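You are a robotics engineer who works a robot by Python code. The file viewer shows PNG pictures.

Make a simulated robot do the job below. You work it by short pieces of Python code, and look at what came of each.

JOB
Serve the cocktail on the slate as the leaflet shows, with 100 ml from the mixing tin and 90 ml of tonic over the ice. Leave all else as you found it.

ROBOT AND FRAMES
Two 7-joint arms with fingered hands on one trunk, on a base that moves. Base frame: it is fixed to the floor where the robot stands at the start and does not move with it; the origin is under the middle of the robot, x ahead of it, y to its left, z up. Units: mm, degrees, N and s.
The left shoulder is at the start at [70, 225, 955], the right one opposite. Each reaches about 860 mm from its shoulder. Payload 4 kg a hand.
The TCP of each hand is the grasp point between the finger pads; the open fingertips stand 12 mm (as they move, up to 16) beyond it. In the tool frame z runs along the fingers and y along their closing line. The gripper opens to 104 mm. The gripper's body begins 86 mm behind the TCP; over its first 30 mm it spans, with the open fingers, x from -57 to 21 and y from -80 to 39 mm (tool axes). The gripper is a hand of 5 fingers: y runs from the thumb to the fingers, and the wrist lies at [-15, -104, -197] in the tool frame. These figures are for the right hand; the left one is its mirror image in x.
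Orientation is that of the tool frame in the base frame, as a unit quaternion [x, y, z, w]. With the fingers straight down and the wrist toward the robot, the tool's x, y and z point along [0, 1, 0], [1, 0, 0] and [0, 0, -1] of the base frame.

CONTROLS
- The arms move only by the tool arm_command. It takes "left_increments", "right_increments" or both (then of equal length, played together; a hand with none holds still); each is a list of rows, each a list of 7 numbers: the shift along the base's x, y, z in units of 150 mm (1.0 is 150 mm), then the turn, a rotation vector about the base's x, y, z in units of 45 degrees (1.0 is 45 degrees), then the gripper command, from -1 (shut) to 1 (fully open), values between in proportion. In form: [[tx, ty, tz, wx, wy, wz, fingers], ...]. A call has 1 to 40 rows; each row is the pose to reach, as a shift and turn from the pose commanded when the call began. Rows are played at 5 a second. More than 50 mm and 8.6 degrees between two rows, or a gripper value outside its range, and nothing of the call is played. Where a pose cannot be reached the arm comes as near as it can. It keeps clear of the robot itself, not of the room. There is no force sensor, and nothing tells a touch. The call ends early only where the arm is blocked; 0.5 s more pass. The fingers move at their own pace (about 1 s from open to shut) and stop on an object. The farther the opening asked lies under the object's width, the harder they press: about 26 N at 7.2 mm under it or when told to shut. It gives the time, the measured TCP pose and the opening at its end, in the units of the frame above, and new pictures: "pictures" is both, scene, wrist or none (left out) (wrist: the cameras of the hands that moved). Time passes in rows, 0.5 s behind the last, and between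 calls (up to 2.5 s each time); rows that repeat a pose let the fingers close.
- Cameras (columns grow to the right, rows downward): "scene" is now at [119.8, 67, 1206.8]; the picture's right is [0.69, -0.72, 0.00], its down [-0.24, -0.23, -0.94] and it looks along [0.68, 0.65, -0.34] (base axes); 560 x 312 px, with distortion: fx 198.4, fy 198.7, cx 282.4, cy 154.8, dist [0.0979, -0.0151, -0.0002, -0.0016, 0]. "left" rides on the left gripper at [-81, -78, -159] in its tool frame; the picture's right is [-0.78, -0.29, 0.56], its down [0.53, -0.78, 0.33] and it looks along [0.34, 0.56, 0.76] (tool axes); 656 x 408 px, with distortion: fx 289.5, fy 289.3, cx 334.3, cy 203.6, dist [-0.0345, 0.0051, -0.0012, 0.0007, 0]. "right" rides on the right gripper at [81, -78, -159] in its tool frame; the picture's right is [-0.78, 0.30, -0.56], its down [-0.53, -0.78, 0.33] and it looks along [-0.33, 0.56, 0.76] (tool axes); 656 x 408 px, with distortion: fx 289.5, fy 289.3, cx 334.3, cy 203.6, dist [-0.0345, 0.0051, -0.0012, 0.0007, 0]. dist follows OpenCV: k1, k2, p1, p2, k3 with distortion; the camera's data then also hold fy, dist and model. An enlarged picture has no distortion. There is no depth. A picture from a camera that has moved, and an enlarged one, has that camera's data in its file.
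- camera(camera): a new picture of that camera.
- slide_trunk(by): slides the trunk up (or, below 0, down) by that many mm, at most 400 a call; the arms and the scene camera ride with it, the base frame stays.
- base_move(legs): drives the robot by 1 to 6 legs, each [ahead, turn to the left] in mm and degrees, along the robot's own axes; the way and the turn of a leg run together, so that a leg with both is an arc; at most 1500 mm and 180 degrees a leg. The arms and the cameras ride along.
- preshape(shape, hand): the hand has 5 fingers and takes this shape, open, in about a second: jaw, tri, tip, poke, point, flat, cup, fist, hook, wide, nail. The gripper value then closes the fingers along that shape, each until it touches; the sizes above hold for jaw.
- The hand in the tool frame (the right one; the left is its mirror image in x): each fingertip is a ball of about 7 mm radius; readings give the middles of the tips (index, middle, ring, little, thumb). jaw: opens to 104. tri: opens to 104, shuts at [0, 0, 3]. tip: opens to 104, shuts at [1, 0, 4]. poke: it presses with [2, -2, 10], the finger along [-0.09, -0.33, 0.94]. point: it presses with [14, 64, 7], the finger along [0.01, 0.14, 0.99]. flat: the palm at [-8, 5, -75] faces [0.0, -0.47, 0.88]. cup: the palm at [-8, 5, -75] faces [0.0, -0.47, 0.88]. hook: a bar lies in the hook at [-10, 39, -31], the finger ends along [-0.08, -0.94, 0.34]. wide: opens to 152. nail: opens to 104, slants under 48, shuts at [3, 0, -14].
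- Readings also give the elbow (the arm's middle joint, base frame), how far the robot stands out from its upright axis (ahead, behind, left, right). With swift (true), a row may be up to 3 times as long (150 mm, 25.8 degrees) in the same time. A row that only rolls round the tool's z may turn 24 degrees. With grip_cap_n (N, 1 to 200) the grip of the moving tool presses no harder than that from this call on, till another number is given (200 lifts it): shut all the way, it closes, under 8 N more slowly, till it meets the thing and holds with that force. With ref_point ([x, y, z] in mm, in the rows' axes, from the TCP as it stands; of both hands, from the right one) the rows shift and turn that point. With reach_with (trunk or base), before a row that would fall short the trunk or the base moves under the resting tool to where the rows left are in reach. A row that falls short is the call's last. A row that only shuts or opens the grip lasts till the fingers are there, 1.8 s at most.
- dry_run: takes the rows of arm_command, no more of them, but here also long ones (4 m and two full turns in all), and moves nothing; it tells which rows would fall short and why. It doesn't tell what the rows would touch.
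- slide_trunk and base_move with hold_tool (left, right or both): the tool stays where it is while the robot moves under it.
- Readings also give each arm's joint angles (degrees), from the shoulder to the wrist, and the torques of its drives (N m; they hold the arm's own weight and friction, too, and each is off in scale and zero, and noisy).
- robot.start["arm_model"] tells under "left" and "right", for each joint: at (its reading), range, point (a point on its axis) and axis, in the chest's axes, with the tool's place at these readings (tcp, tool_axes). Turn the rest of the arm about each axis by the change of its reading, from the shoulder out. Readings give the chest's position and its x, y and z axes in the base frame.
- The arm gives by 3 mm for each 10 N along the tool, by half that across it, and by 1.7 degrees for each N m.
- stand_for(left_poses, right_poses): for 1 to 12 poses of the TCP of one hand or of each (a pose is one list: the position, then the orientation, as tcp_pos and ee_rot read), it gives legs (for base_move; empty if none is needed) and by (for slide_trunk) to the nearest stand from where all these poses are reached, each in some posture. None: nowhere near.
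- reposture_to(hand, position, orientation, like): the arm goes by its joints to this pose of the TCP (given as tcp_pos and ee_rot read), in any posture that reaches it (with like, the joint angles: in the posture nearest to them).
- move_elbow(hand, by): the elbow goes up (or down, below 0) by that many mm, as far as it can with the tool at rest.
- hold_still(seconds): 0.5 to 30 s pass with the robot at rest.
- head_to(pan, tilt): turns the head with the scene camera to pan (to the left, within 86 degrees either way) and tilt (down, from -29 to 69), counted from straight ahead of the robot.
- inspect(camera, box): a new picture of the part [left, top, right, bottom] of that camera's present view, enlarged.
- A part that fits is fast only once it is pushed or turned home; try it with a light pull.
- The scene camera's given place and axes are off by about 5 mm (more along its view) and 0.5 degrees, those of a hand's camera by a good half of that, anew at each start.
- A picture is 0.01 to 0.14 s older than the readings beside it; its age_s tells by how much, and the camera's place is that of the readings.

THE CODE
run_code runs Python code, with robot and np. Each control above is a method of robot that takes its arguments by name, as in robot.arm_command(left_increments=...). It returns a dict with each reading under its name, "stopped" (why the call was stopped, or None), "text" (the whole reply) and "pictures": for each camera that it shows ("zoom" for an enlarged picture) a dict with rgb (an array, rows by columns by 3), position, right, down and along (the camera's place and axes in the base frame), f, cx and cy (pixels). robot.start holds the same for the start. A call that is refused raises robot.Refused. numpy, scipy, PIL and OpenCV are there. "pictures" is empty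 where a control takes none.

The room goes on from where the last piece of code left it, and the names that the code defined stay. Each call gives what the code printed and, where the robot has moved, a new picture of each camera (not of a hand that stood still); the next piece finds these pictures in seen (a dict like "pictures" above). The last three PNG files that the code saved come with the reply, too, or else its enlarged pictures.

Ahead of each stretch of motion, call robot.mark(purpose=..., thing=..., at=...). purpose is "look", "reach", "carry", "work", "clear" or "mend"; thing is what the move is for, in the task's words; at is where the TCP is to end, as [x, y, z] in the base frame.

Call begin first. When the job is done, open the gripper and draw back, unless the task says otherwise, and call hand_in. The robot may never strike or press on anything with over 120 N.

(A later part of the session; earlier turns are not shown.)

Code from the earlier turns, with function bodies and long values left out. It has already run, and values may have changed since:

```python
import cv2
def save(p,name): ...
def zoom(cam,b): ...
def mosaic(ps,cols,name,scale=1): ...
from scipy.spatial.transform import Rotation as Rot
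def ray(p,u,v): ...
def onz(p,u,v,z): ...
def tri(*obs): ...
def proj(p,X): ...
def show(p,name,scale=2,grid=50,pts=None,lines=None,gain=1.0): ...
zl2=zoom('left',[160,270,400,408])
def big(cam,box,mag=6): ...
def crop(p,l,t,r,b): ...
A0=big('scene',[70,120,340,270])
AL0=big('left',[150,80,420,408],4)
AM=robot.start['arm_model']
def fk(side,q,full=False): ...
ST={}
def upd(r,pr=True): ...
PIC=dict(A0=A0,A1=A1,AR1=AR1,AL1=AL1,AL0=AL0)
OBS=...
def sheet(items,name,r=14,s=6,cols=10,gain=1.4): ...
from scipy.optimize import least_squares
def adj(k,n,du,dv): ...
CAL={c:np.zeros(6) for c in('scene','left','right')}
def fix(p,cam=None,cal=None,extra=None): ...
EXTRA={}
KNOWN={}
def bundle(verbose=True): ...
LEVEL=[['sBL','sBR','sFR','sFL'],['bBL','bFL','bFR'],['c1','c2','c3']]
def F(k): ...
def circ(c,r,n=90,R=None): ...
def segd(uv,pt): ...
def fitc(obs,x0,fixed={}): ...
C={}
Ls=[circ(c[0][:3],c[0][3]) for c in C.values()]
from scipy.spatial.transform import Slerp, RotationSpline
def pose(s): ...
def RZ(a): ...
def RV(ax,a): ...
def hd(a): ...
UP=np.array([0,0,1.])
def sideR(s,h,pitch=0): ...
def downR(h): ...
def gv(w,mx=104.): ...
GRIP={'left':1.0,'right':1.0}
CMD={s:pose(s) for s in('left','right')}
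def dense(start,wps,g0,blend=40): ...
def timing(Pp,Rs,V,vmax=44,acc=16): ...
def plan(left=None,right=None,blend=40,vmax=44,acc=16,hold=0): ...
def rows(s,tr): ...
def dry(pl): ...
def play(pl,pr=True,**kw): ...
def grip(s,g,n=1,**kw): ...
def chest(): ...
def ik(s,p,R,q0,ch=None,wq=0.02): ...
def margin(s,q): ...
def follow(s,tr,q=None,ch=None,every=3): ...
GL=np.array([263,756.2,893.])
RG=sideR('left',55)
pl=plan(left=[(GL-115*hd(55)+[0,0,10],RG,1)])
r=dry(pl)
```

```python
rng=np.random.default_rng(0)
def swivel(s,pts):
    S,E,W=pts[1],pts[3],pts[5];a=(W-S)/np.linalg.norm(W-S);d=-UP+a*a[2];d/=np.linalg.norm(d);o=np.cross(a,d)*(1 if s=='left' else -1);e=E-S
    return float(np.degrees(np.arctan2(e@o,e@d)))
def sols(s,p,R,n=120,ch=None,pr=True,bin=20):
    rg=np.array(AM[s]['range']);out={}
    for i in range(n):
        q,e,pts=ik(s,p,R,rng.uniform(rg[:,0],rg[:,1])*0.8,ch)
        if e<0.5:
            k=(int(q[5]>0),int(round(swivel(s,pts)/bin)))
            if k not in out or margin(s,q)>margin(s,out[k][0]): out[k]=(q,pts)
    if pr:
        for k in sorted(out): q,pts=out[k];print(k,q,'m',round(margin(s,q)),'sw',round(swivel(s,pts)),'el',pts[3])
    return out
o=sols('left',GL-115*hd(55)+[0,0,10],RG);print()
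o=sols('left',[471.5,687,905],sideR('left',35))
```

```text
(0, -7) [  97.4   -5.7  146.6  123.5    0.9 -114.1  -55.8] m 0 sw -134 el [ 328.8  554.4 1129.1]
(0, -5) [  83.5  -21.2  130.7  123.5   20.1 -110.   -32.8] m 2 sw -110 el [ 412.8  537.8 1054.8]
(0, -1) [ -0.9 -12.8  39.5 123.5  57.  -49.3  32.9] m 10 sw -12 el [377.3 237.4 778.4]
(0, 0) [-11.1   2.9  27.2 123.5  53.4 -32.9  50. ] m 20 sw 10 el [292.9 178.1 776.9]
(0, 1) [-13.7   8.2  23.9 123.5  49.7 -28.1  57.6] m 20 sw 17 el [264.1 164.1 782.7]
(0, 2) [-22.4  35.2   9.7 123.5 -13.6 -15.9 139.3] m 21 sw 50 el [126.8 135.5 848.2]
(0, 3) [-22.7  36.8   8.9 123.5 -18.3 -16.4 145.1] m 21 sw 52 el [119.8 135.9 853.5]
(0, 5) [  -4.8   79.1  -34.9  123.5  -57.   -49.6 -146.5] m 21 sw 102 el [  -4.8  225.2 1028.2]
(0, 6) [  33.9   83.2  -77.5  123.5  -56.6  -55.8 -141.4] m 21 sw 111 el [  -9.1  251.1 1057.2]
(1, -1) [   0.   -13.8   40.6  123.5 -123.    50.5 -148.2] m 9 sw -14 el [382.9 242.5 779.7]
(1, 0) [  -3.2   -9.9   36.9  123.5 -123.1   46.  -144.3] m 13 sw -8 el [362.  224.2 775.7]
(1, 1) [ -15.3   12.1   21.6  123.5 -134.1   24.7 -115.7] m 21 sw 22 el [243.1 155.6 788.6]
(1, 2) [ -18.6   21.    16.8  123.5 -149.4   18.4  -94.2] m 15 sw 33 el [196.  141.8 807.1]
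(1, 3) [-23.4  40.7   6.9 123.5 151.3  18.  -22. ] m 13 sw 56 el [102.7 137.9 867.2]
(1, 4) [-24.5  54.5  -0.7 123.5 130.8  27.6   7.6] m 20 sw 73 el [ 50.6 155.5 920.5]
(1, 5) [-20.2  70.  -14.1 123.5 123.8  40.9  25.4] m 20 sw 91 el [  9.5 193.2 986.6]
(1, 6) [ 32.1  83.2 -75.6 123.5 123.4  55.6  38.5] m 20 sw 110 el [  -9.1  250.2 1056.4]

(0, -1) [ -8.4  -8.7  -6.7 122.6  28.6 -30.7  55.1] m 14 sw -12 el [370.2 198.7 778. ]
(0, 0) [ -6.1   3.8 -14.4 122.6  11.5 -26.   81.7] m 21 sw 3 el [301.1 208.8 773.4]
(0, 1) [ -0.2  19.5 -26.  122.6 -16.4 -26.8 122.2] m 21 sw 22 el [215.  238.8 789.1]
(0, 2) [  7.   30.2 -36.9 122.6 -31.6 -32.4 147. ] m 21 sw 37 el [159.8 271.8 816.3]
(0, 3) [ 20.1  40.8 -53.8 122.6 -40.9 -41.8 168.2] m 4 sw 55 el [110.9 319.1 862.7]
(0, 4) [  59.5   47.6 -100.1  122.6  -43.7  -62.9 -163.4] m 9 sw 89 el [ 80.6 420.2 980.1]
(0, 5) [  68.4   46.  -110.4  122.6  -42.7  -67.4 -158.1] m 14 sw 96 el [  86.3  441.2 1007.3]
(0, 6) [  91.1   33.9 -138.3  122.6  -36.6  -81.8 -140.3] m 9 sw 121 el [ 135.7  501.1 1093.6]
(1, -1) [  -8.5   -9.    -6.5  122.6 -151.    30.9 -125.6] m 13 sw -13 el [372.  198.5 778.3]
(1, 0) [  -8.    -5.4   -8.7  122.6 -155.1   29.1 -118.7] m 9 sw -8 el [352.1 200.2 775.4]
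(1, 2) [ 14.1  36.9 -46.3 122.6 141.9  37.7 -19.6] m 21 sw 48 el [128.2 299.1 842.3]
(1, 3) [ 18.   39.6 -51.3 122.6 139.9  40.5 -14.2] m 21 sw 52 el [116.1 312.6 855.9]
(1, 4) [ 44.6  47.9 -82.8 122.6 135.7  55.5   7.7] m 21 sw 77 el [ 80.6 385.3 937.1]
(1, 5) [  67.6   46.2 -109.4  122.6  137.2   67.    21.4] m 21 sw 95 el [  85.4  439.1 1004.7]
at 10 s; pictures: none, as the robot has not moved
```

```python
def jpath(s,q1,q0=None,n=8):
    q0=np.array(ST[s+'_joint angles'] if q0 is None else q0);c,M=chest()
    for t in np.linspace(0,1,n+1):
        P_,R_,pts,_=fk(s,q0+t*(q1-q0),True);print(round(t,2),'tcp',c+M@P_,'z',np.round(M@R_[:,2],2).tolist(),'wr',c+M@pts[5],'el',c+M@pts[3])
PRE=GL-115*hd(55)+[0,0,10]
q1,e,_=ik('left',PRE,RG,[-13,8,24,123,50,-28,58]);jpath('left',q1)
```

```text
0.0 tcp [ 122.   498.7 1217.9] z [-0.0, 0.0, -1.0] wr [ 110.7  393.6 1415. ] el [  33.2  141.7 1250.6]
0.12 tcp [ 133.3  561.4 1169.5] z [0.15, 0.08, -0.99] wr [  89.   441.4 1353. ] el [   0.9  190.2 1193. ]
0.25 tcp [ 154.1  612.  1122.1] z [0.32, 0.16, -0.93] wr [  76.8  478.1 1283.6] el [ -12.8  228.1 1122.5]
0.38 tcp [ 178.2  650.  1078.8] z [0.5, 0.24, -0.83] wr [  73.7  502.2 1210. ] el [  -7.1  251.7 1045.1]
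0.5 tcp [ 199.6  675.8 1040.8] z [0.65, 0.33, -0.68] wr [  79.1  513.2 1135.6] el [ 17.7 259.2 967.6]
0.62 tcp [ 213.4  690.3 1006.8] z [0.75, 0.44, -0.5] wr [  92.2  511.2 1063.5] el [ 60.1 250.9 897. ]
0.75 tcp [217.  693.5 974.2] z [0.77, 0.56, -0.3] wr [112.2 497.2 996.5] el [117.7 229.2 839.7]
0.88 tcp [210.5 684.6 940.1] z [0.71, 0.69, -0.13] wr [138.3 473.  937.4] el [187.1 198.5 800.5]
1.0 tcp [197.1 662.  903. ] z [0.57, 0.82, 0.0] wr [169.5 440.6 888. ] el [264.1 164.2 782.6]
at 10 s; pictures: none, as the robot has not moved
```

```python
def repo(s,p,R,like):
    r=robot.reposture_to(hand=s,position=[float(a) for a in p],orientation=[float(a) for a in R.as_quat()],like=[float(a) for a in like]);upd(r,False)
    pm,Rm=pose(s);print(s,'t',r['time_s'],r['stopped'],'tcp',pm,'err',pm-p,'rot err',np.degrees((Rm*R.inv()).as_rotvec()),'q',ST[s+'_joint angles'],'el',ST[s+'_elbow'])
    CMD[s]=(np.array(p,float),R) if np.linalg.norm(pm-p)<4 else (pm,Rm)
    return r
robot.mark(purpose='reach',thing='glass',at=GL.tolist())
r=repo('left',PRE,RG,q1);print(r['text'][:300])
AL2=big('left',[200,0,656,408],2.5);show(AL2,'z0.png',1,100)
```

```text
left t 13.9 None tcp [198.1 662.4 902.8] err [ 1.1  0.4 -0.2] rot err [-0.2 -0.  -0.1] q [-21.1, 68.5, -12.5, 123.5, 124.1, 39.6, 23.8] el [10.8, 188.1, 980.5]
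time_s: 13.9
left_tcp_pos: [198.1, 662.4, 902.8]
left_ee_rot: [-0.327, 0.628, 0.325, 0.627]
left_gripper_width: 103.8
left_shape: jaw
left_fingertips: [[-6.0, 58.1, 3.8], [11.3, 57.9, 4.6], [27.9, 60.0, 0.2], [43.2, 57.9, -18.6], [-0.9, -59.0, 1.9]]
left_joint angles: [-21.1, 68.5, -12.5, 123.5, 124
at 14 s; pictures: scene, left, z0.png
```

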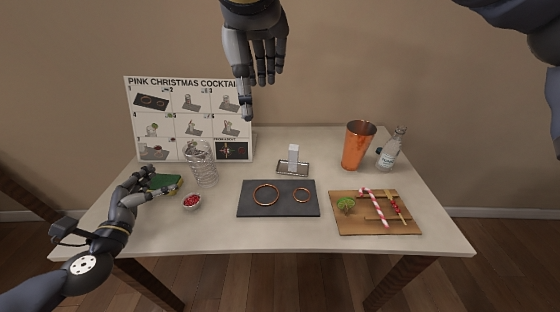

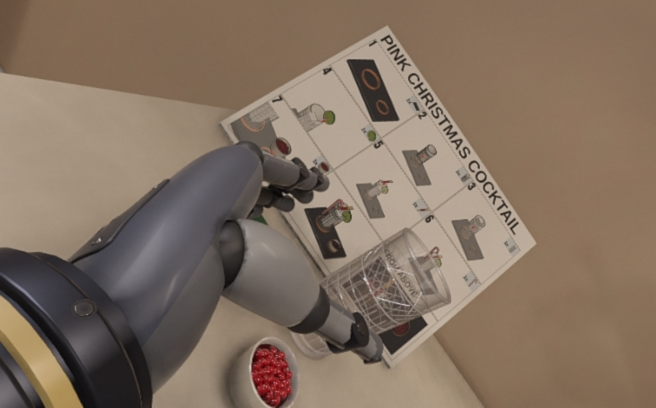

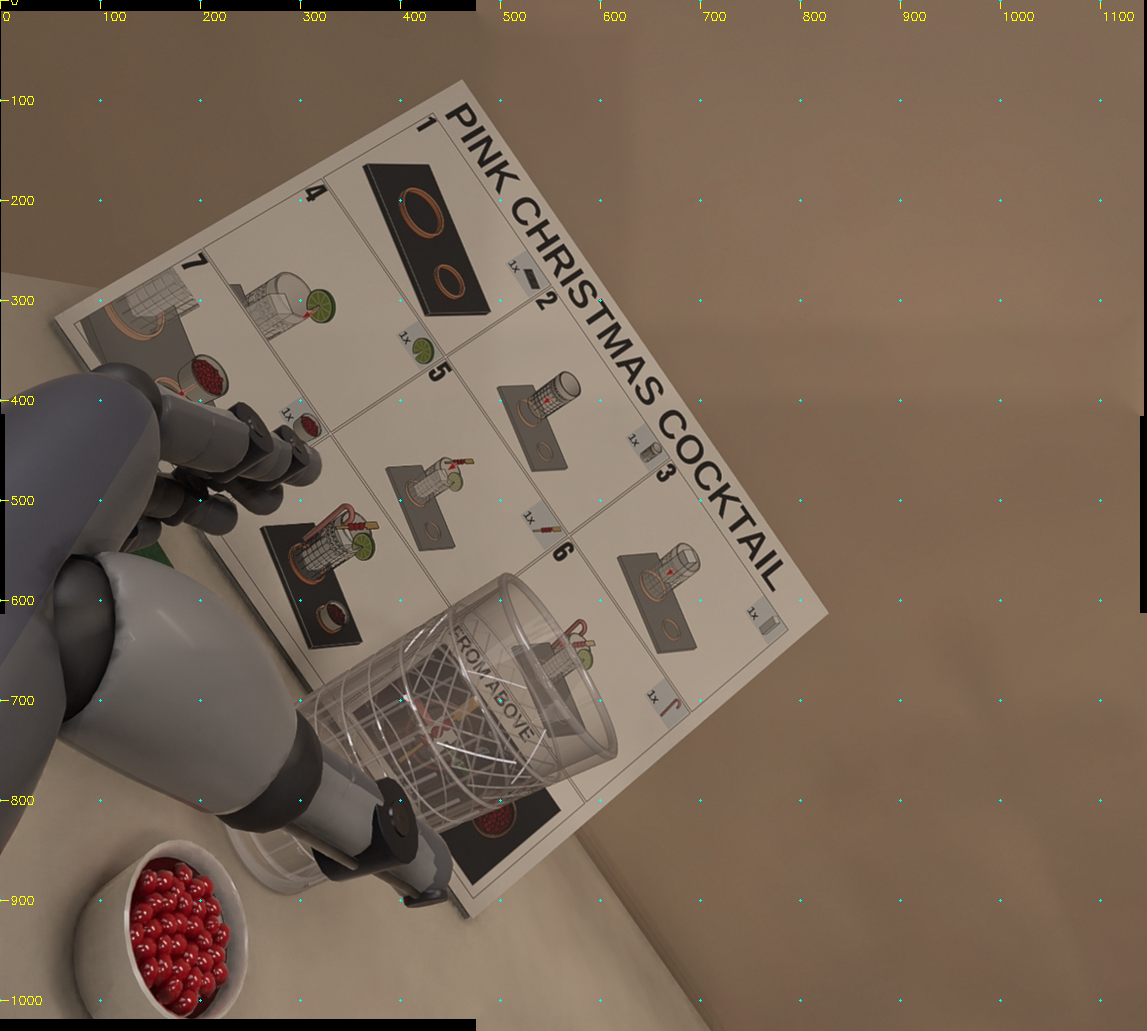

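```python
PIC['AL2']=AL2
def subpix(p,uv,w=4):
    g=cv2.cvtColor(p['rgb'],cv2.COLOR_RGB2GRAY);c=np.array([[uv]],np.float32)
    return tuple(cv2.cornerSubPix(g,c,(w,w),(-1,-1),(3,40,0.01))[0,0].astype(float))
OBS['AL2']=dict(lTR=subpix(AL2,(560,810)),lBR=subpix(AL2,(474,884)),f1=subpix(AL2,(362,643)),oBR=(470,918),oTR=(828,612))
OBS['A0'].update(f1=subpix(A0,(408,460)),oBR=(697,424),oTR=(547,23.5))
OBS['A1'].update(oBR=(515,281.5));OBS['AR1'].update(oBR=(737,371.5));OBS['AL1'].update(oBR=(453,371));OBS['AL0'].update(oBR=tuple(proj(AL0,(lambda o,d:o+500*d)(*ray(zl2,216,258)))[0]))
del OBS['AL2']['f1'],OBS['A0']['f1']
sheet([(k+' '+n,PIC[k],*uv) for k in OBS for n,uv in OBS[k].items() if k=='AL2' or n[0]=='o'],'z1.png')
P=bundle()
def tips(s):
    p,R=pose(s);return p+R.apply(np.array(ST[s+'_fingertips']))
def ball(p,c,r):
    d=np.array(c)-p['position'];d/=np.linalg.norm(d);a=np.cross(d,[0.3,0.2,1]);a/=np.linalg.norm(a);return circ(c,r,30,np.stack([a,np.cross(d,a),d],1))
A2=big('scene',[90,140,230,230]);q=fix(A2)
show(q,'z0.png',2,50,lines=[ball(q,t,7) for t in tips('left')],gain=1.4)
A2b=big('scene',[205,30,300,130]);q=fix(A2b)
show(q,'z2.png',1.5,50,lines=[ball(q,t,7) for t in tips('right')],gain=1.4)
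```

```text
scene [-2.44, 3.42, 0.36, 0.48, -0.12, -0.07] +- [1.77, 1.66, 1.86, 0.11, 0.12, 0.09]
left [1.61, 2.69, 1.6, -0.1, 0.08, -0.06] +- [1.18, 1.14, 1.1, 0.1, 0.11, 0.08]
right [0.24, -1.24, 3.74, -0.07, 0.0, 0.12] +- [1.49, 1.31, 1.26, 0.12, 0.14, 0.11]
A0 [-0.11, 0.01, 0.01, 0.01, -0.02, 0.01] {}
A1 [0.08, 0.03, -0.01, 0.01, 0.02, -0.02] {'sFL': [-0.7, 1.3]}
AR1 [0.01, -0.05, 0.04, -0.01, 0.0, 0.01] {}
AL1 [-0.04, 0.16, 0.01, -0.05, -0.01, -0.01] {}
AL0 [0.01, -0.08, -0.0, 0.04, -0.0, -0.01] {}
AL2 [0.09, 0.01, 0.02, -0.0, 0.02, 0.01] {}
bBL [674.7 718.  789.8] [2.1 1.6 1.6]
bFL [685.2 569.9 789.9] [2.1 1.2 1.6]
bFR [903.3 587.  789.8] [3.2 1.4 1.6]
c1 [857.1 671.9 803.8] [3.  1.6 1.6]
c2 [858.3 657.6 803.7] [3.  1.6 1.6]
c3 [859.3 643.3 803.8] [3.  1.5 1.6]
lBL [265.7 850.1 796.1] [1.  2.3 2.4]
lBR [387.  852.9 796.9] [1.  1.8 1.3]
lTL [265.2 882.7 855.8] [0.7 2.  1.6]
lTR [386.1 886.4 855.7] [0.9 1.9 1.1]
oBR [401.8 848.9 785.2] [1.  1.8 1.4]
oTR [ 398.1  997.  1046.3] [1.5 3.3 1. ]
sBL [385.5 752.4 793.6] [0.9 1.4 1.3]
sBR [632.8 762.  793.6] [1.9 1.7 1.4]
sFL [390.6 614.4 793.7] [0.9 1.  1.4]
sFR [637.7 624.8 793.5] [1.9 1.2 1.4]
tc [1012.8  549.6  781.8] [5.2 2.1 2.6]
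tip [862.4 600.2 804.5] [3.  1.4 1.7]
at 14 s; pictures: z1.png, z0.png, z2.png
```

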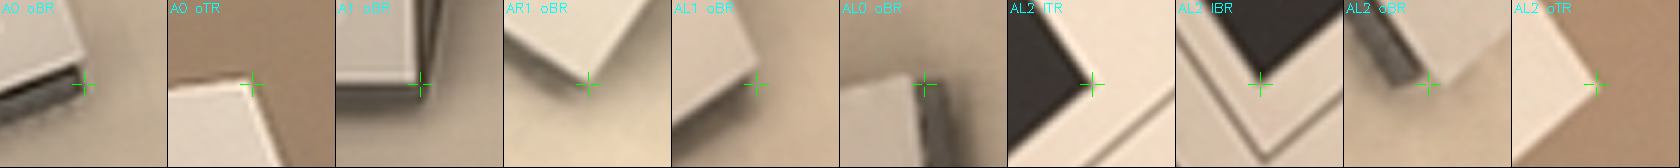

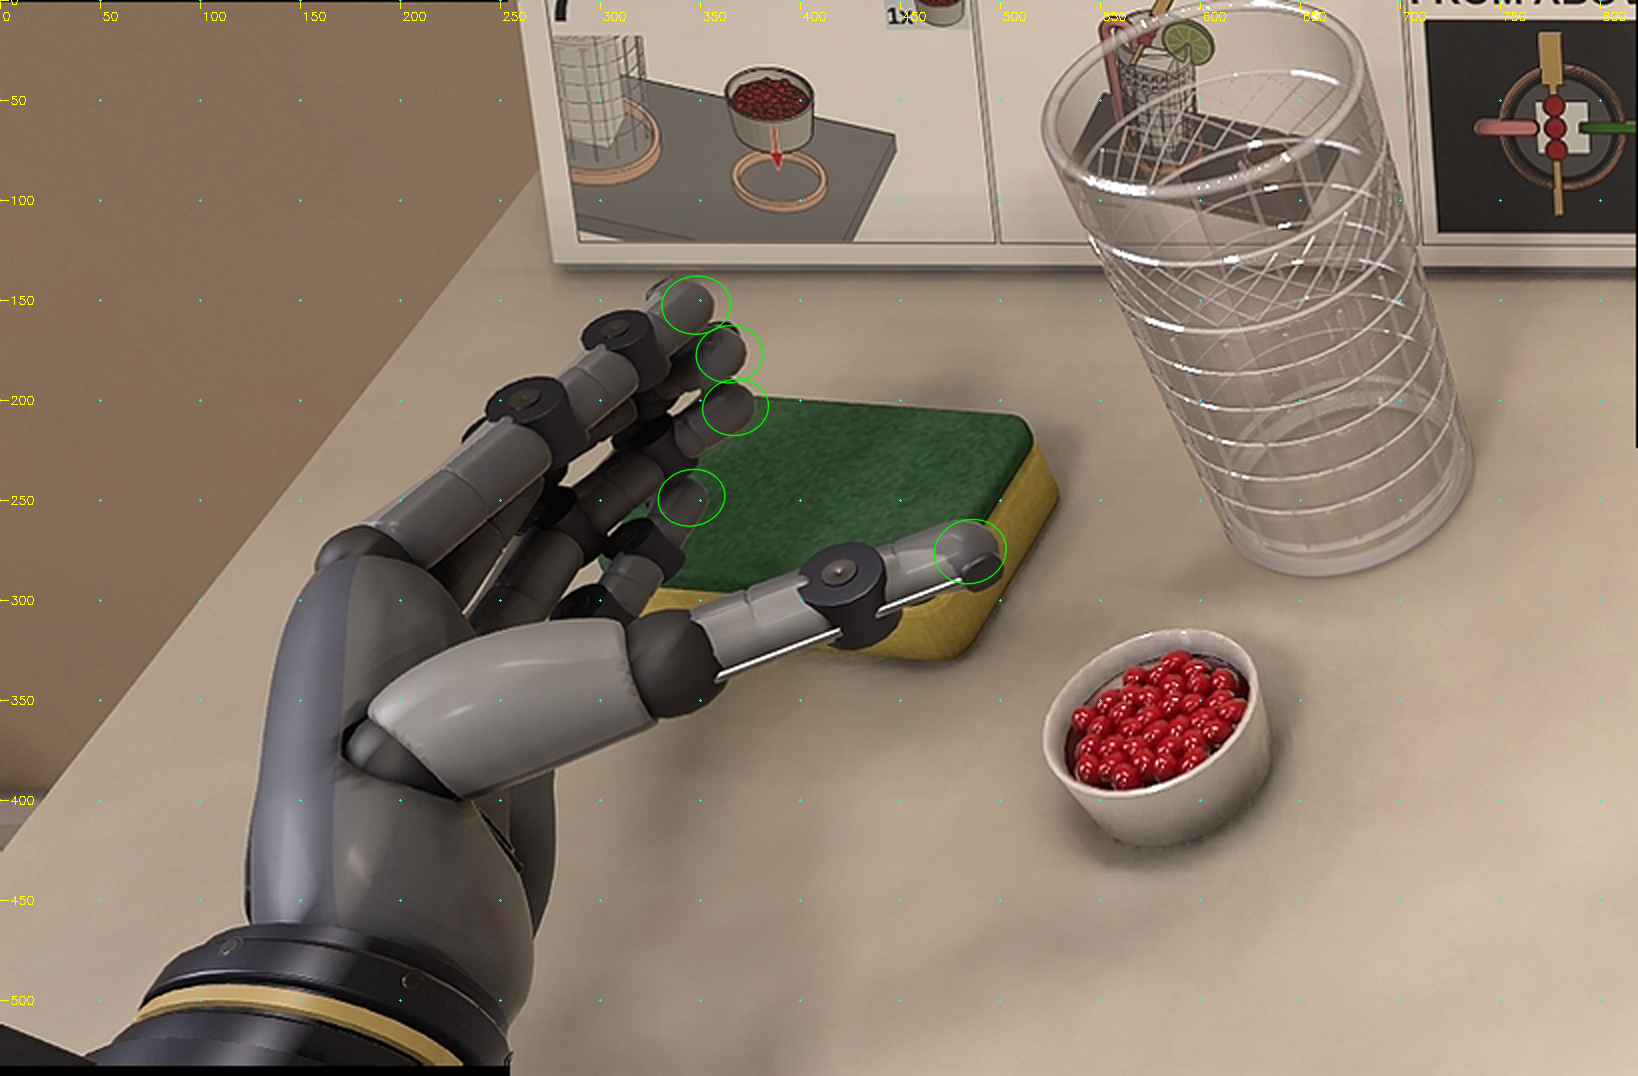

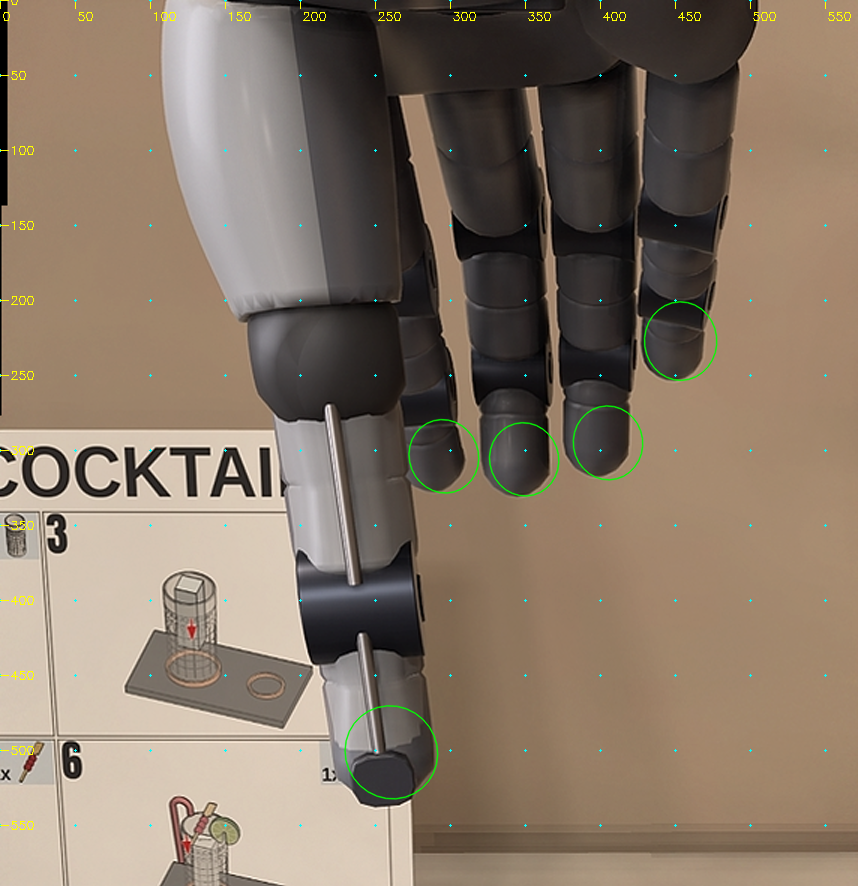

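```python
for k,n,du,dv in [('A0','oBR',0,-3.5),('A0','oTR',-0.5,-0.5),('A1','oBR',-0.3,-0.3),('AL1','oBR',0.5,-3),('AL0','oBR',-2,-2),('AL2','oBR',2.5,0.5),('AL2','lBR',0,-0.5),('AR1','oBR',0,0.3)]: adj(k,n,du,dv)
PIC['A2']=A2;PIC['A2b']=A2b
OBS['A2']=dict(tl0=(344,153),tl1=(360,176),tl2=(364,203.5),tl3=(341,250))
OBS['A2b']=dict(tr0=(291,307),tr1=(343,309),tr2=(398,297),tr3=(448,232))
for i in range(4): KNOWN['tl%d'%i]=(tips('left')[i],1.2);KNOWN['tr%d'%i]=(tips('right')[i],1.2)
P=bundle()
COBS={'rim':{'A0':[(391,348),(510,305.5),(450,315)],'A1':[(107,208),(263,185),(210,150),(150,163),(160,247),(220,235),(120,235)],'AR1':[(247,125),(502,175),(350,55),(440,85),(342,230),(420,240),(270,188)],'AL1':[(154,503),(329,460),(265,410),(197,554),(190,440),(280,528)],'AL2':[(505,577),(612,752),(503,620),(560,640),(555,718)]},
'gbot':{'A0':[(457,592),(500,605),(550,595),(590,568),(598,550)],'A1':[(198,415),(240,435),(285,424),(317,385)],'AR1':[(280,362),(320,393),(370,404),(420,392),(450,360)],'AL1':[(250,668),(295,688),(340,677),(372,638)],'A2':[(620,272),(655,288),(700,278),(735,245)]},
'ring':{'A0':[(847.5,453),(973,438),(920,417.5),(900,479),(950,464),(870,428)],'A1':[(524.5,475),(672.5,470),(600,416.5),(598,535),(545,432),(655,433),(545,517),(652,515)],'AR1':[(610,690),(786,690),(698,607),(698,775),(636,631),(760,631),(636,750),(760,750)],'AL1':[(711,470),(957,432),(860,376),(800,531),(765,398),(910,503)]}}
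for k in COBS: C[k]=fitc(COBS[k],C[k][0]);print(k,C[k])
G0=C['rim'][0][:2]
GL=np.array([*G0,891.])+4*hd(55)
pl=plan(left=[(GL,RG,1)],vmax=36);dry(pl)
play(pl)
grip('left',gv(68),grip_cap_n=18)
```

```text
scene [-1.01, 3.17, -0.79, 0.49, -0.1, -0.08] +- [1.12, 1.22, 1.37, 0.11, 0.11, 0.08]
left [1.42, 2.22, 1.07, -0.1, 0.08, -0.06] +- [1.13, 1.09, 0.92, 0.1, 0.1, 0.08]
right [0.84, -1.14, 3.37, -0.04, 0.07, 0.11] +- [1.4, 1.26, 1.07, 0.12, 0.14, 0.1]
A0 [-0.25, 0.05, -0.0, -0.01, -0.06, 0.01] {}
A1 [0.05, 0.03, -0.05, 0.01, 0.01, -0.02] {'sFL': [-0.6, 1.4]}
AR1 [0.03, -0.04, 0.04, -0.0, 0.01, 0.01] {}
AL1 [-0.05, 0.14, -0.01, -0.05, -0.01, -0.01] {}
AL0 [0.02, -0.13, 0.03, 0.05, 0.0, -0.01] {}
AL2 [0.09, 0.07, -0.0, -0.01, 0.02, 0.01] {}
A2 [0.11, -0.0, 0.07, 0.0, 0.04, -0.0] {}
A2b [0.07, -0.05, -0.01, 0.01, 0.01, 0.0] {}
bBL [676.7 719.4 788.7] [1.5 1.4 1.4]
bFL [687.4 570.5 788.8] [1.5 1.1 1.4]
bFR [906.4 587.8 788.6] [2.4 1.3 1.4]
c1 [860.1 673.1 802.6] [2.2 1.5 1.5]
c2 [861.2 658.7 802.6] [2.2 1.4 1.5]
c3 [862.2 644.4 802.6] [2.2 1.4 1.4]
lBL [266.2 851.5 795.4] [0.9 2.1 2.3]
lBR [387.8 854.5 795.9] [0.8 1.6 1.2]
lTL [265.6 884.2 855.2] [0.7 1.8 1.5]
lTR [386.8 888.  855.1] [0.8 1.6 1. ]
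oBR [403.  849.4 786.4] [0.8 1.6 1.2]
oTR [ 398.3  998.  1046.8] [1.4 3.2 0.8]
sBL [386.3 753.8 792.4] [0.7 1.3 1.2]
sBR [634.7 763.5 792.4] [1.4 1.5 1.2]
sFL [391.5 615.2 792.6] [0.7 1.  1.2]
sFR [639.6 625.7 792.3] [1.3 1.1 1.2]
tc [1016.1  550.1  780.7] [4.6 2.1 2.6]
tip [865.3 601.  803.3] [2.2 1.3 1.5]
tl0 [152.6 698.8 908.7] [0.8 0.9 0.9]
tl1 [153.  699.6 891.9] [0.8 0.9 0.9]
tl2 [149.1 697.  874.9] [0.8 0.8 0.9]
tl3 [139.7 679.8 859.4] [0.9 0.8 0.9]
tr0 [ 473.3  657.8 1172.1] [0.6 1.1 0.7]
tr1 [ 489.1  658.4 1171.4] [0.6 1.1 0.7]
tr2 [ 506.   659.3 1175. ] [0.6 1.1 0.7]
tr3 [ 521.4  658.  1194.9] [0.6 1.2 0.7]
rim (array([263.3, 757.2, 929.1,  37.9]), 2.88)
gbot (array([264.3, 757.2, 782.6,  34.8]), 1.24)
ring (array([473.1, 687.6, 802.5,  39.3]), 1.14)
{'left': 6} every row is in reach
left fingertips at the last pose, as now bent (base frame): [[220.0, 796.0, 897.0], [220.0, 798.0, 880.0], [216.0, 795.0, 863.0], [208.0, 778.0, 848.0], [315.0, 728.0, 891.0]]
left t 15.5 tcp [267.1 760.5 892.2] err [ 1.5 -0.   1.2] rot err [ 0.   0.1 -0. ] w 103.8 q [11.2, 49.4, -32.9, 111.0, 137.4, 37.2, -0.5] el [71.7, 276.5, 890.1]
left t 16.8 tcp [266.  761.7 891.4] err [0.4 1.2 0.4] rot err [-0.   0.2 -0.2] w 68.8 q [11.3, 49.4, -33.0, 110.9, 137.4, 37.1, -0.6] el [73.3, 278.0, 891.2]
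tips [[-6.1, 40.5, 4.3], [11.4, 41.7, 4.7], [26.9, 42.1, 0.0], [42.0, 42.5, -11.3], [0.4, -42.2, 3.3]]
at 17 s; pictures: scene, left
```

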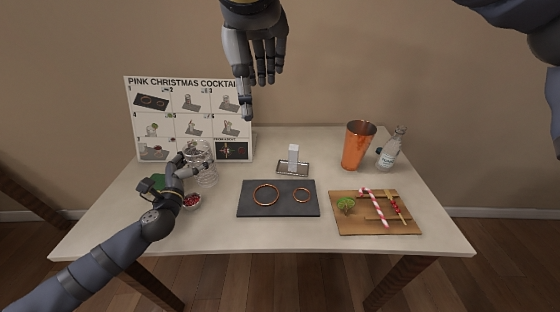

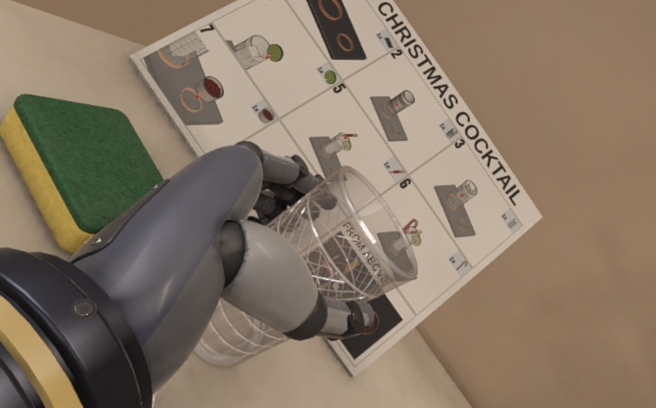

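```python
A3=big('scene',[150,125,240,205]);q=fix(A3)
Ls=[circ([263.6,757.2,929],37.9),circ([263.6,757.2,782.6],34.8)]
show(q,'z0.png',2,50,lines=[ball(q,t,7) for t in tips('left')]+Ls,gain=1.3)
AR3=big('right',[70,60,210,200],5);q=fix(AR3)
show(q,'z1.png',1.5,50,lines=[ball(q,t,7) for t in tips('left')]+Ls)
AL3=big('left',[180,140,440,380],4);q=fix(AL3)
show(q,'z2.png',1,50,lines=[ball(q,t,7) for t in tips('left')]+Ls,gain=1.3)
```

```text
at 17 s; pictures: z0.png, z1.png, z2.png
```

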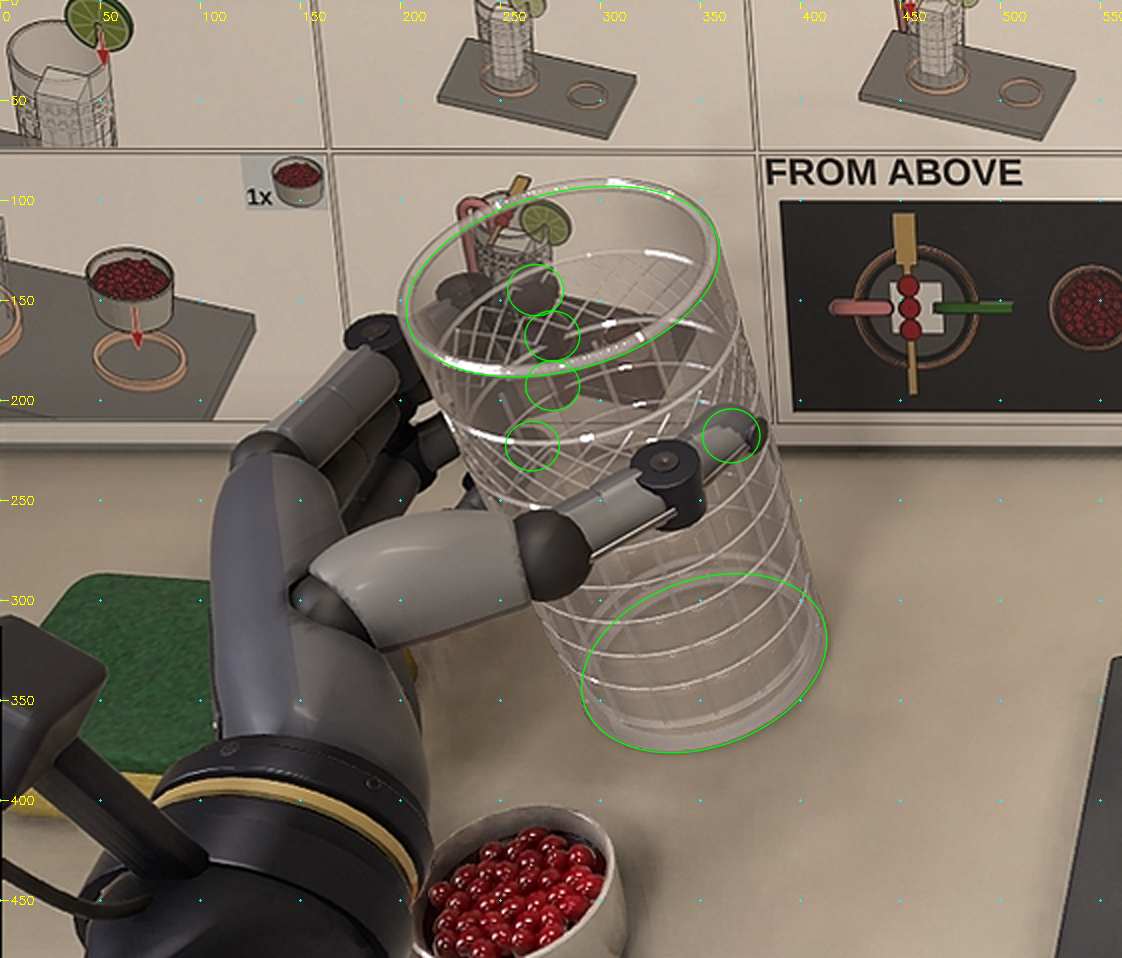

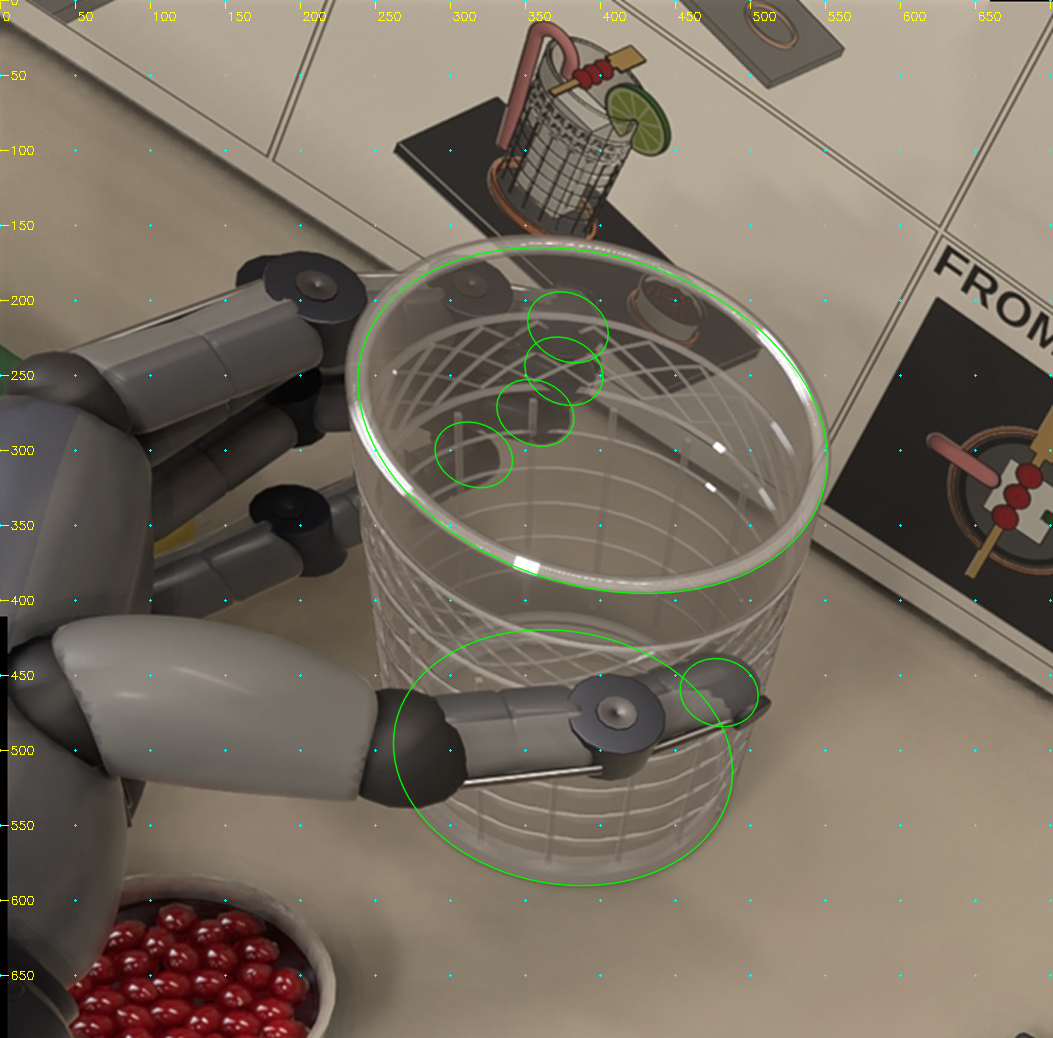

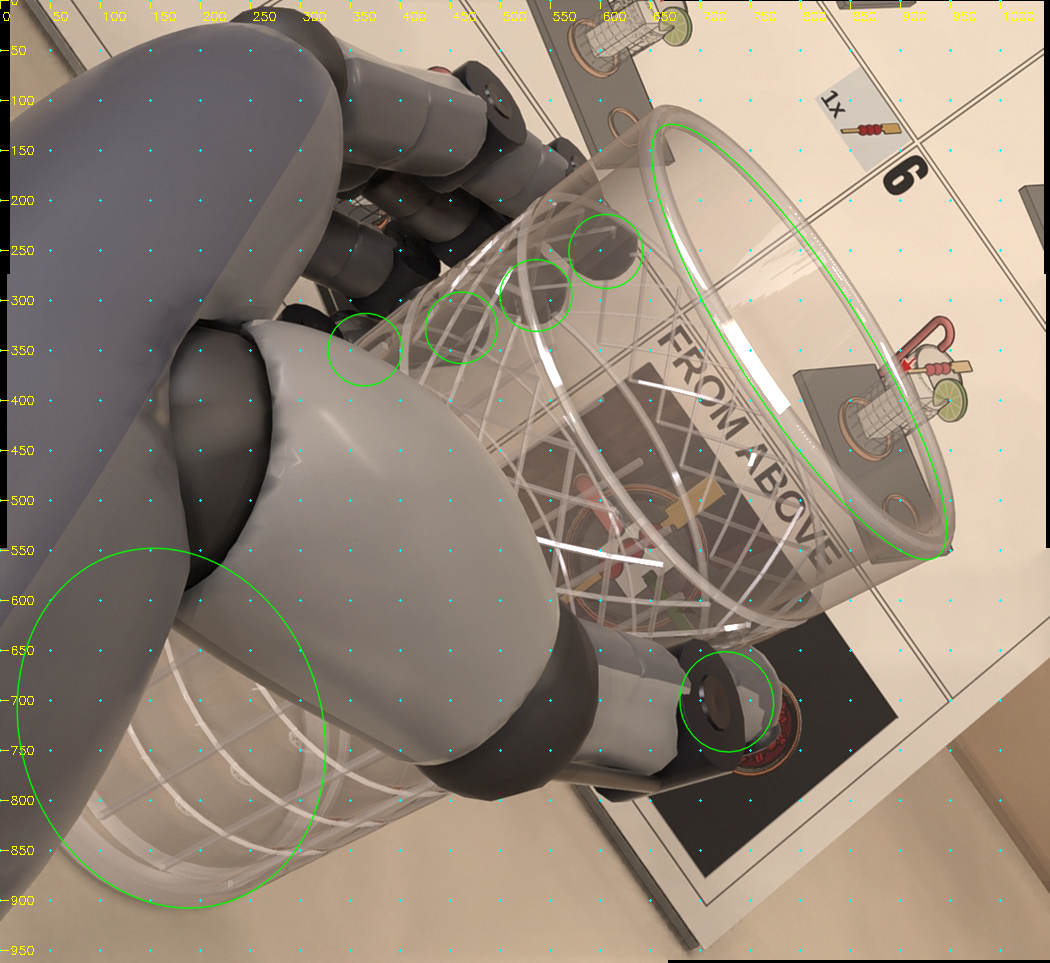

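```python
robot.mark(purpose='carry',thing='glass',at=[476,690,902])
p0,R0_=CMD['left'];off=np.array([262.8,757.9,782.0])-p0   # glass bottom centre from the TCP
R1=sideR('left',40);off1=(R1*R0_.inv()).apply(off)
RING=np.array([473.1,687.6,792.5])
tgt=RING+[0,0,20]-off1
pl=plan(left=[(p0+[0,0,55],None,None,0.7),(tgt+[0,0,32],R1,None),(tgt,None,None,0.5)],blend=30)
pl['left']=[(p0,R0_,gv(58))]*2+[(p,R,gv(58)) for p,R,g in pl['left']]
dry(pl);play(pl);print(ST['left_fingertips'])
A4=big('scene',[215,125,305,215]);q=fix(A4)
b=pose('left')[0]+off1;print(b)
Ls=[circ(b+[0,0,147],37.9),circ(b,34.8),circ(RING+[0,0,10],39.3)]
show(q,'z0.png',2,50,lines=Ls,gain=1.3)
AR4=big('right',[150,170,290,310],5);q=fix(AR4)
show(q,'z1.png',1.5,50,lines=Ls)
AL4=big('left',[160,140,440,400],4);q=fix(AL4)
show(q,'z2.png',1,50,lines=Ls,gain=1.3)
```

```text
{'left': 12} every row is in reach
left fingertips at the last pose, as now bent (base frame): [[453.0, 723.0, 928.0], [453.0, 724.0, 911.0], [450.0, 722.0, 895.0], [440.0, 715.0, 880.0], [506.0, 659.0, 922.0]]
left t 19.6 tcp [476.7 690.1 921.4] err [ 0.2  0.7 -0.1] rot err [ 0.2 -0.  -0.1] w 67.2 q [18.3, 35.4, -51.2, 124.5, 140.4, 48.2, -19.2] el [134.5, 319.6, 846.4]
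[[-6.1, 40.5, 4.3], [10.3, 41.6, 3.0], [28.2, 42.0, 0.4], [43.4, 41.8, -11.3], [0.0, -41.4, 3.2]]
[473.3 688.3 812.4]
at 20 s; pictures: scene, left, z0.png, z1.png, z2.png
```

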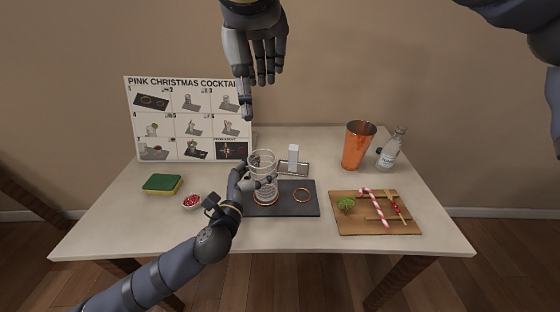

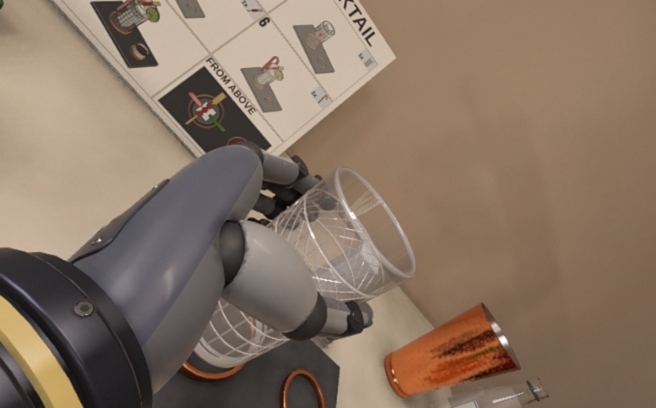

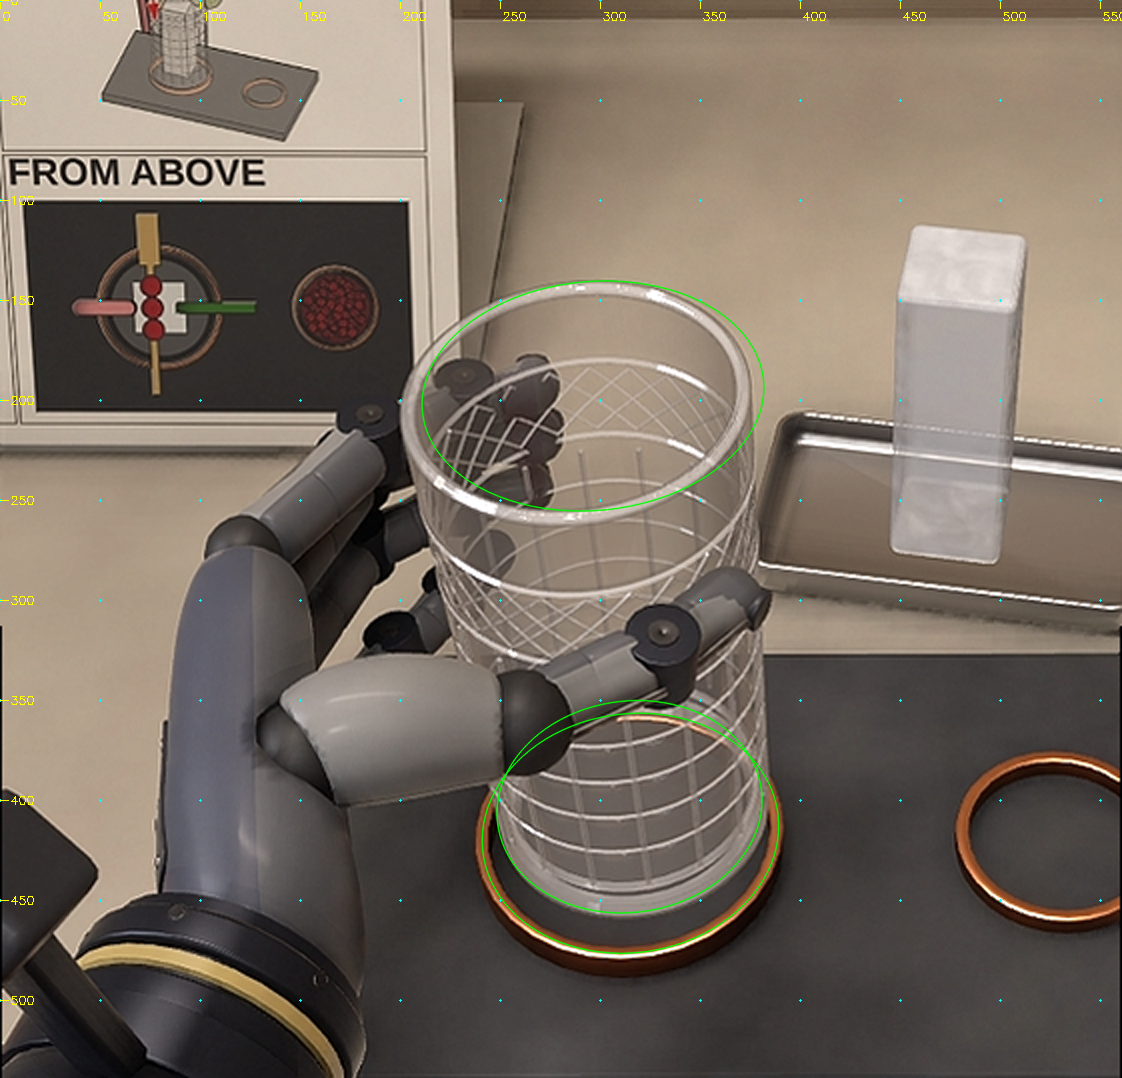

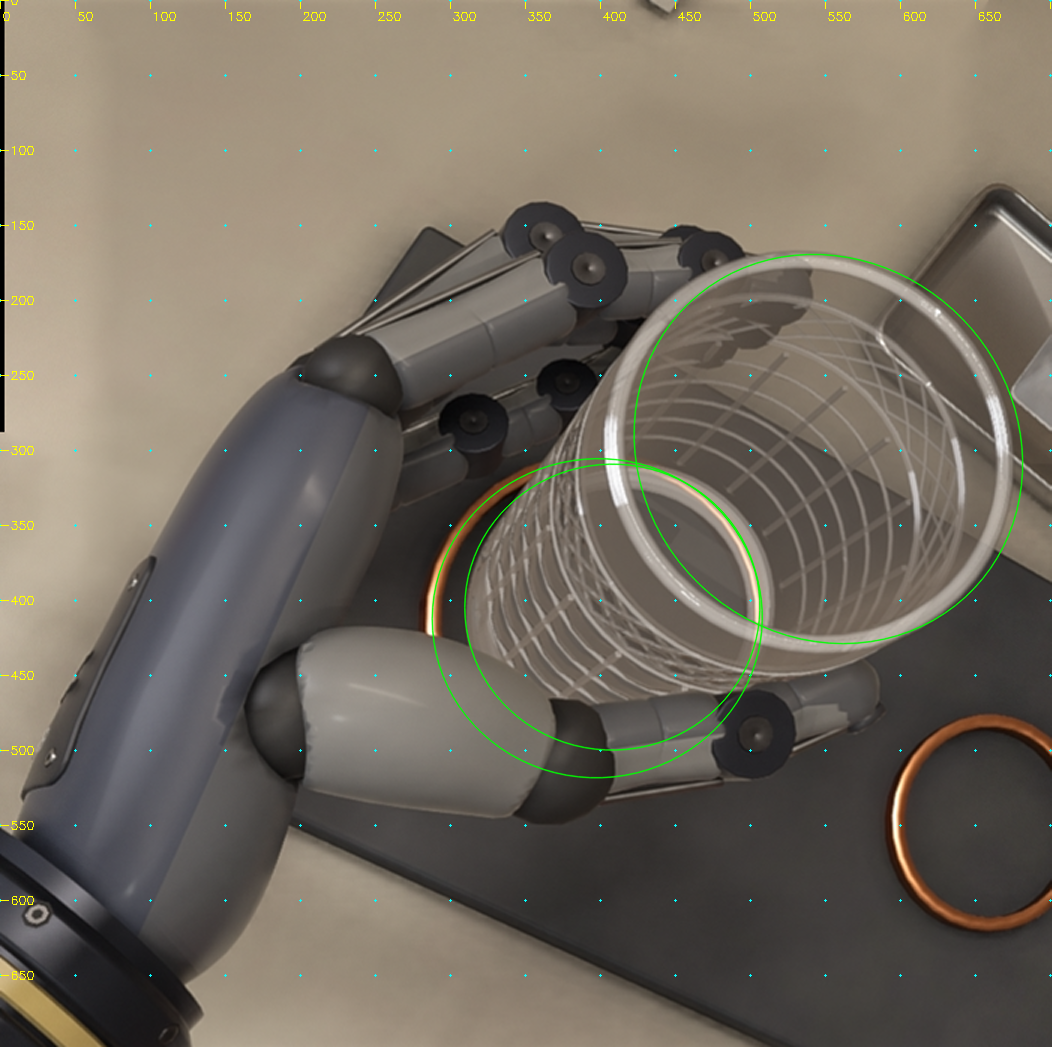

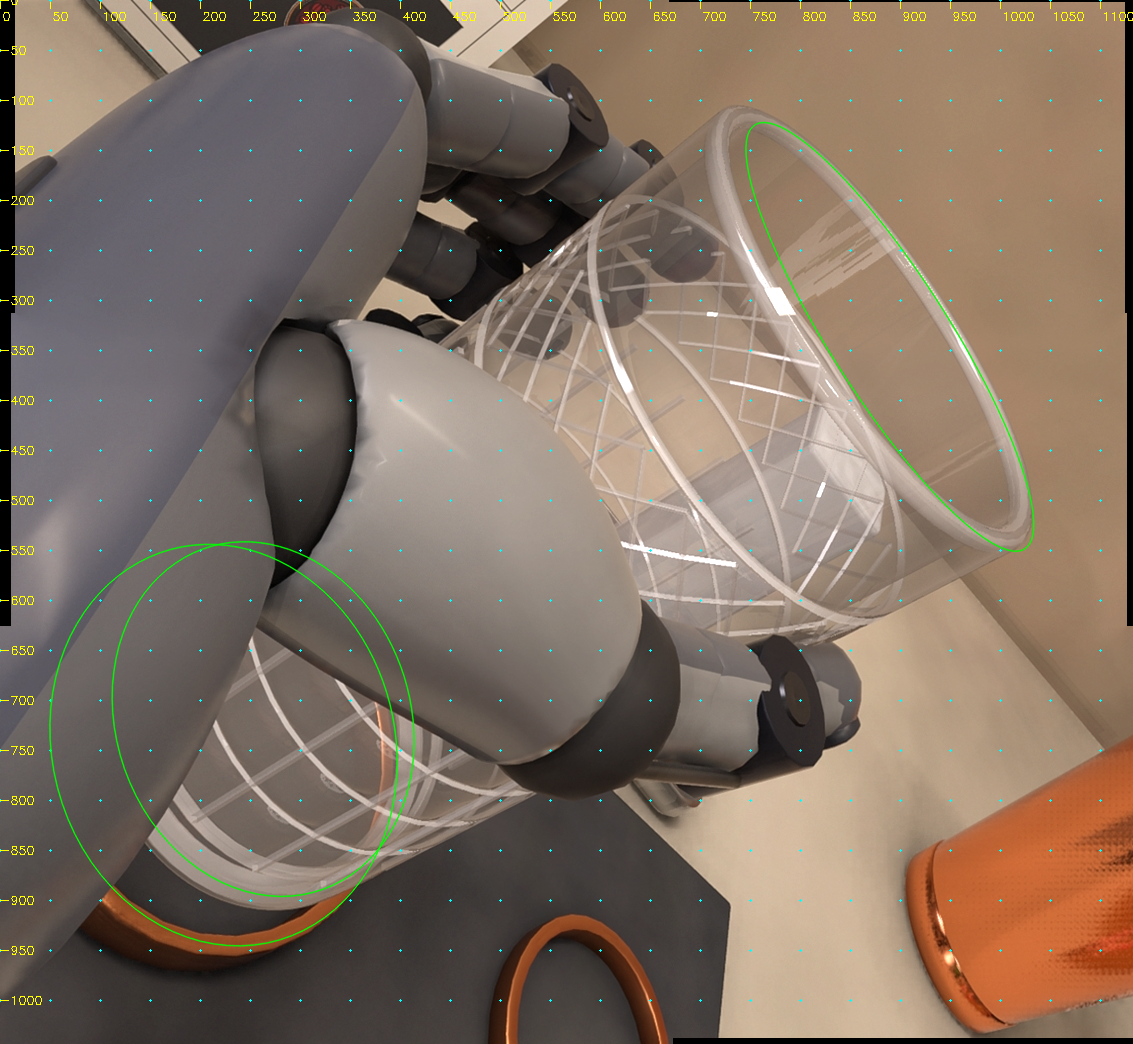

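```python
def about(p,R,c,dR,shift=(0,0,0)): return np.array(c)+dR.apply(np.array(p)-c)+np.array(shift,float),dR*R
p0,R0_=CMD['left'];b=p0+off1
dR=Rot.from_rotvec(np.cross([-3.3,-1.3,147],[0,0,147])/147**2)
p1,R1=about(p0,R0_,b,dR,[-0.5,-0.4,-20.3])
play(plan(left=[(p1,R1,None,0.17)]))
A5=big('scene',[225,135,305,215]);q=fix(A5)
Ls=[circ(RING+[0,0,147],37.9),circ(RING,34.8)]
show(q,'z0.png',2,50,lines=Ls,gain=1.3)
AR5=big('right',[150,170,290,310],5);q=fix(AR5)
show(q,'z1.png',1.5,50,lines=Ls)
```

```text
left t 20.6 tcp [478.6 690.8 902.9] err [0.2 0.8 1.8] rot err [ 0.5 -0.2 -0.1] w 67.2 q [17.3, 34.8, -51.8, 122.0, 137.9, 46.6, -18.2] el [140.5, 313.9, 843.0]
at 21 s; pictures: scene, left, z0.png, z1.png
```

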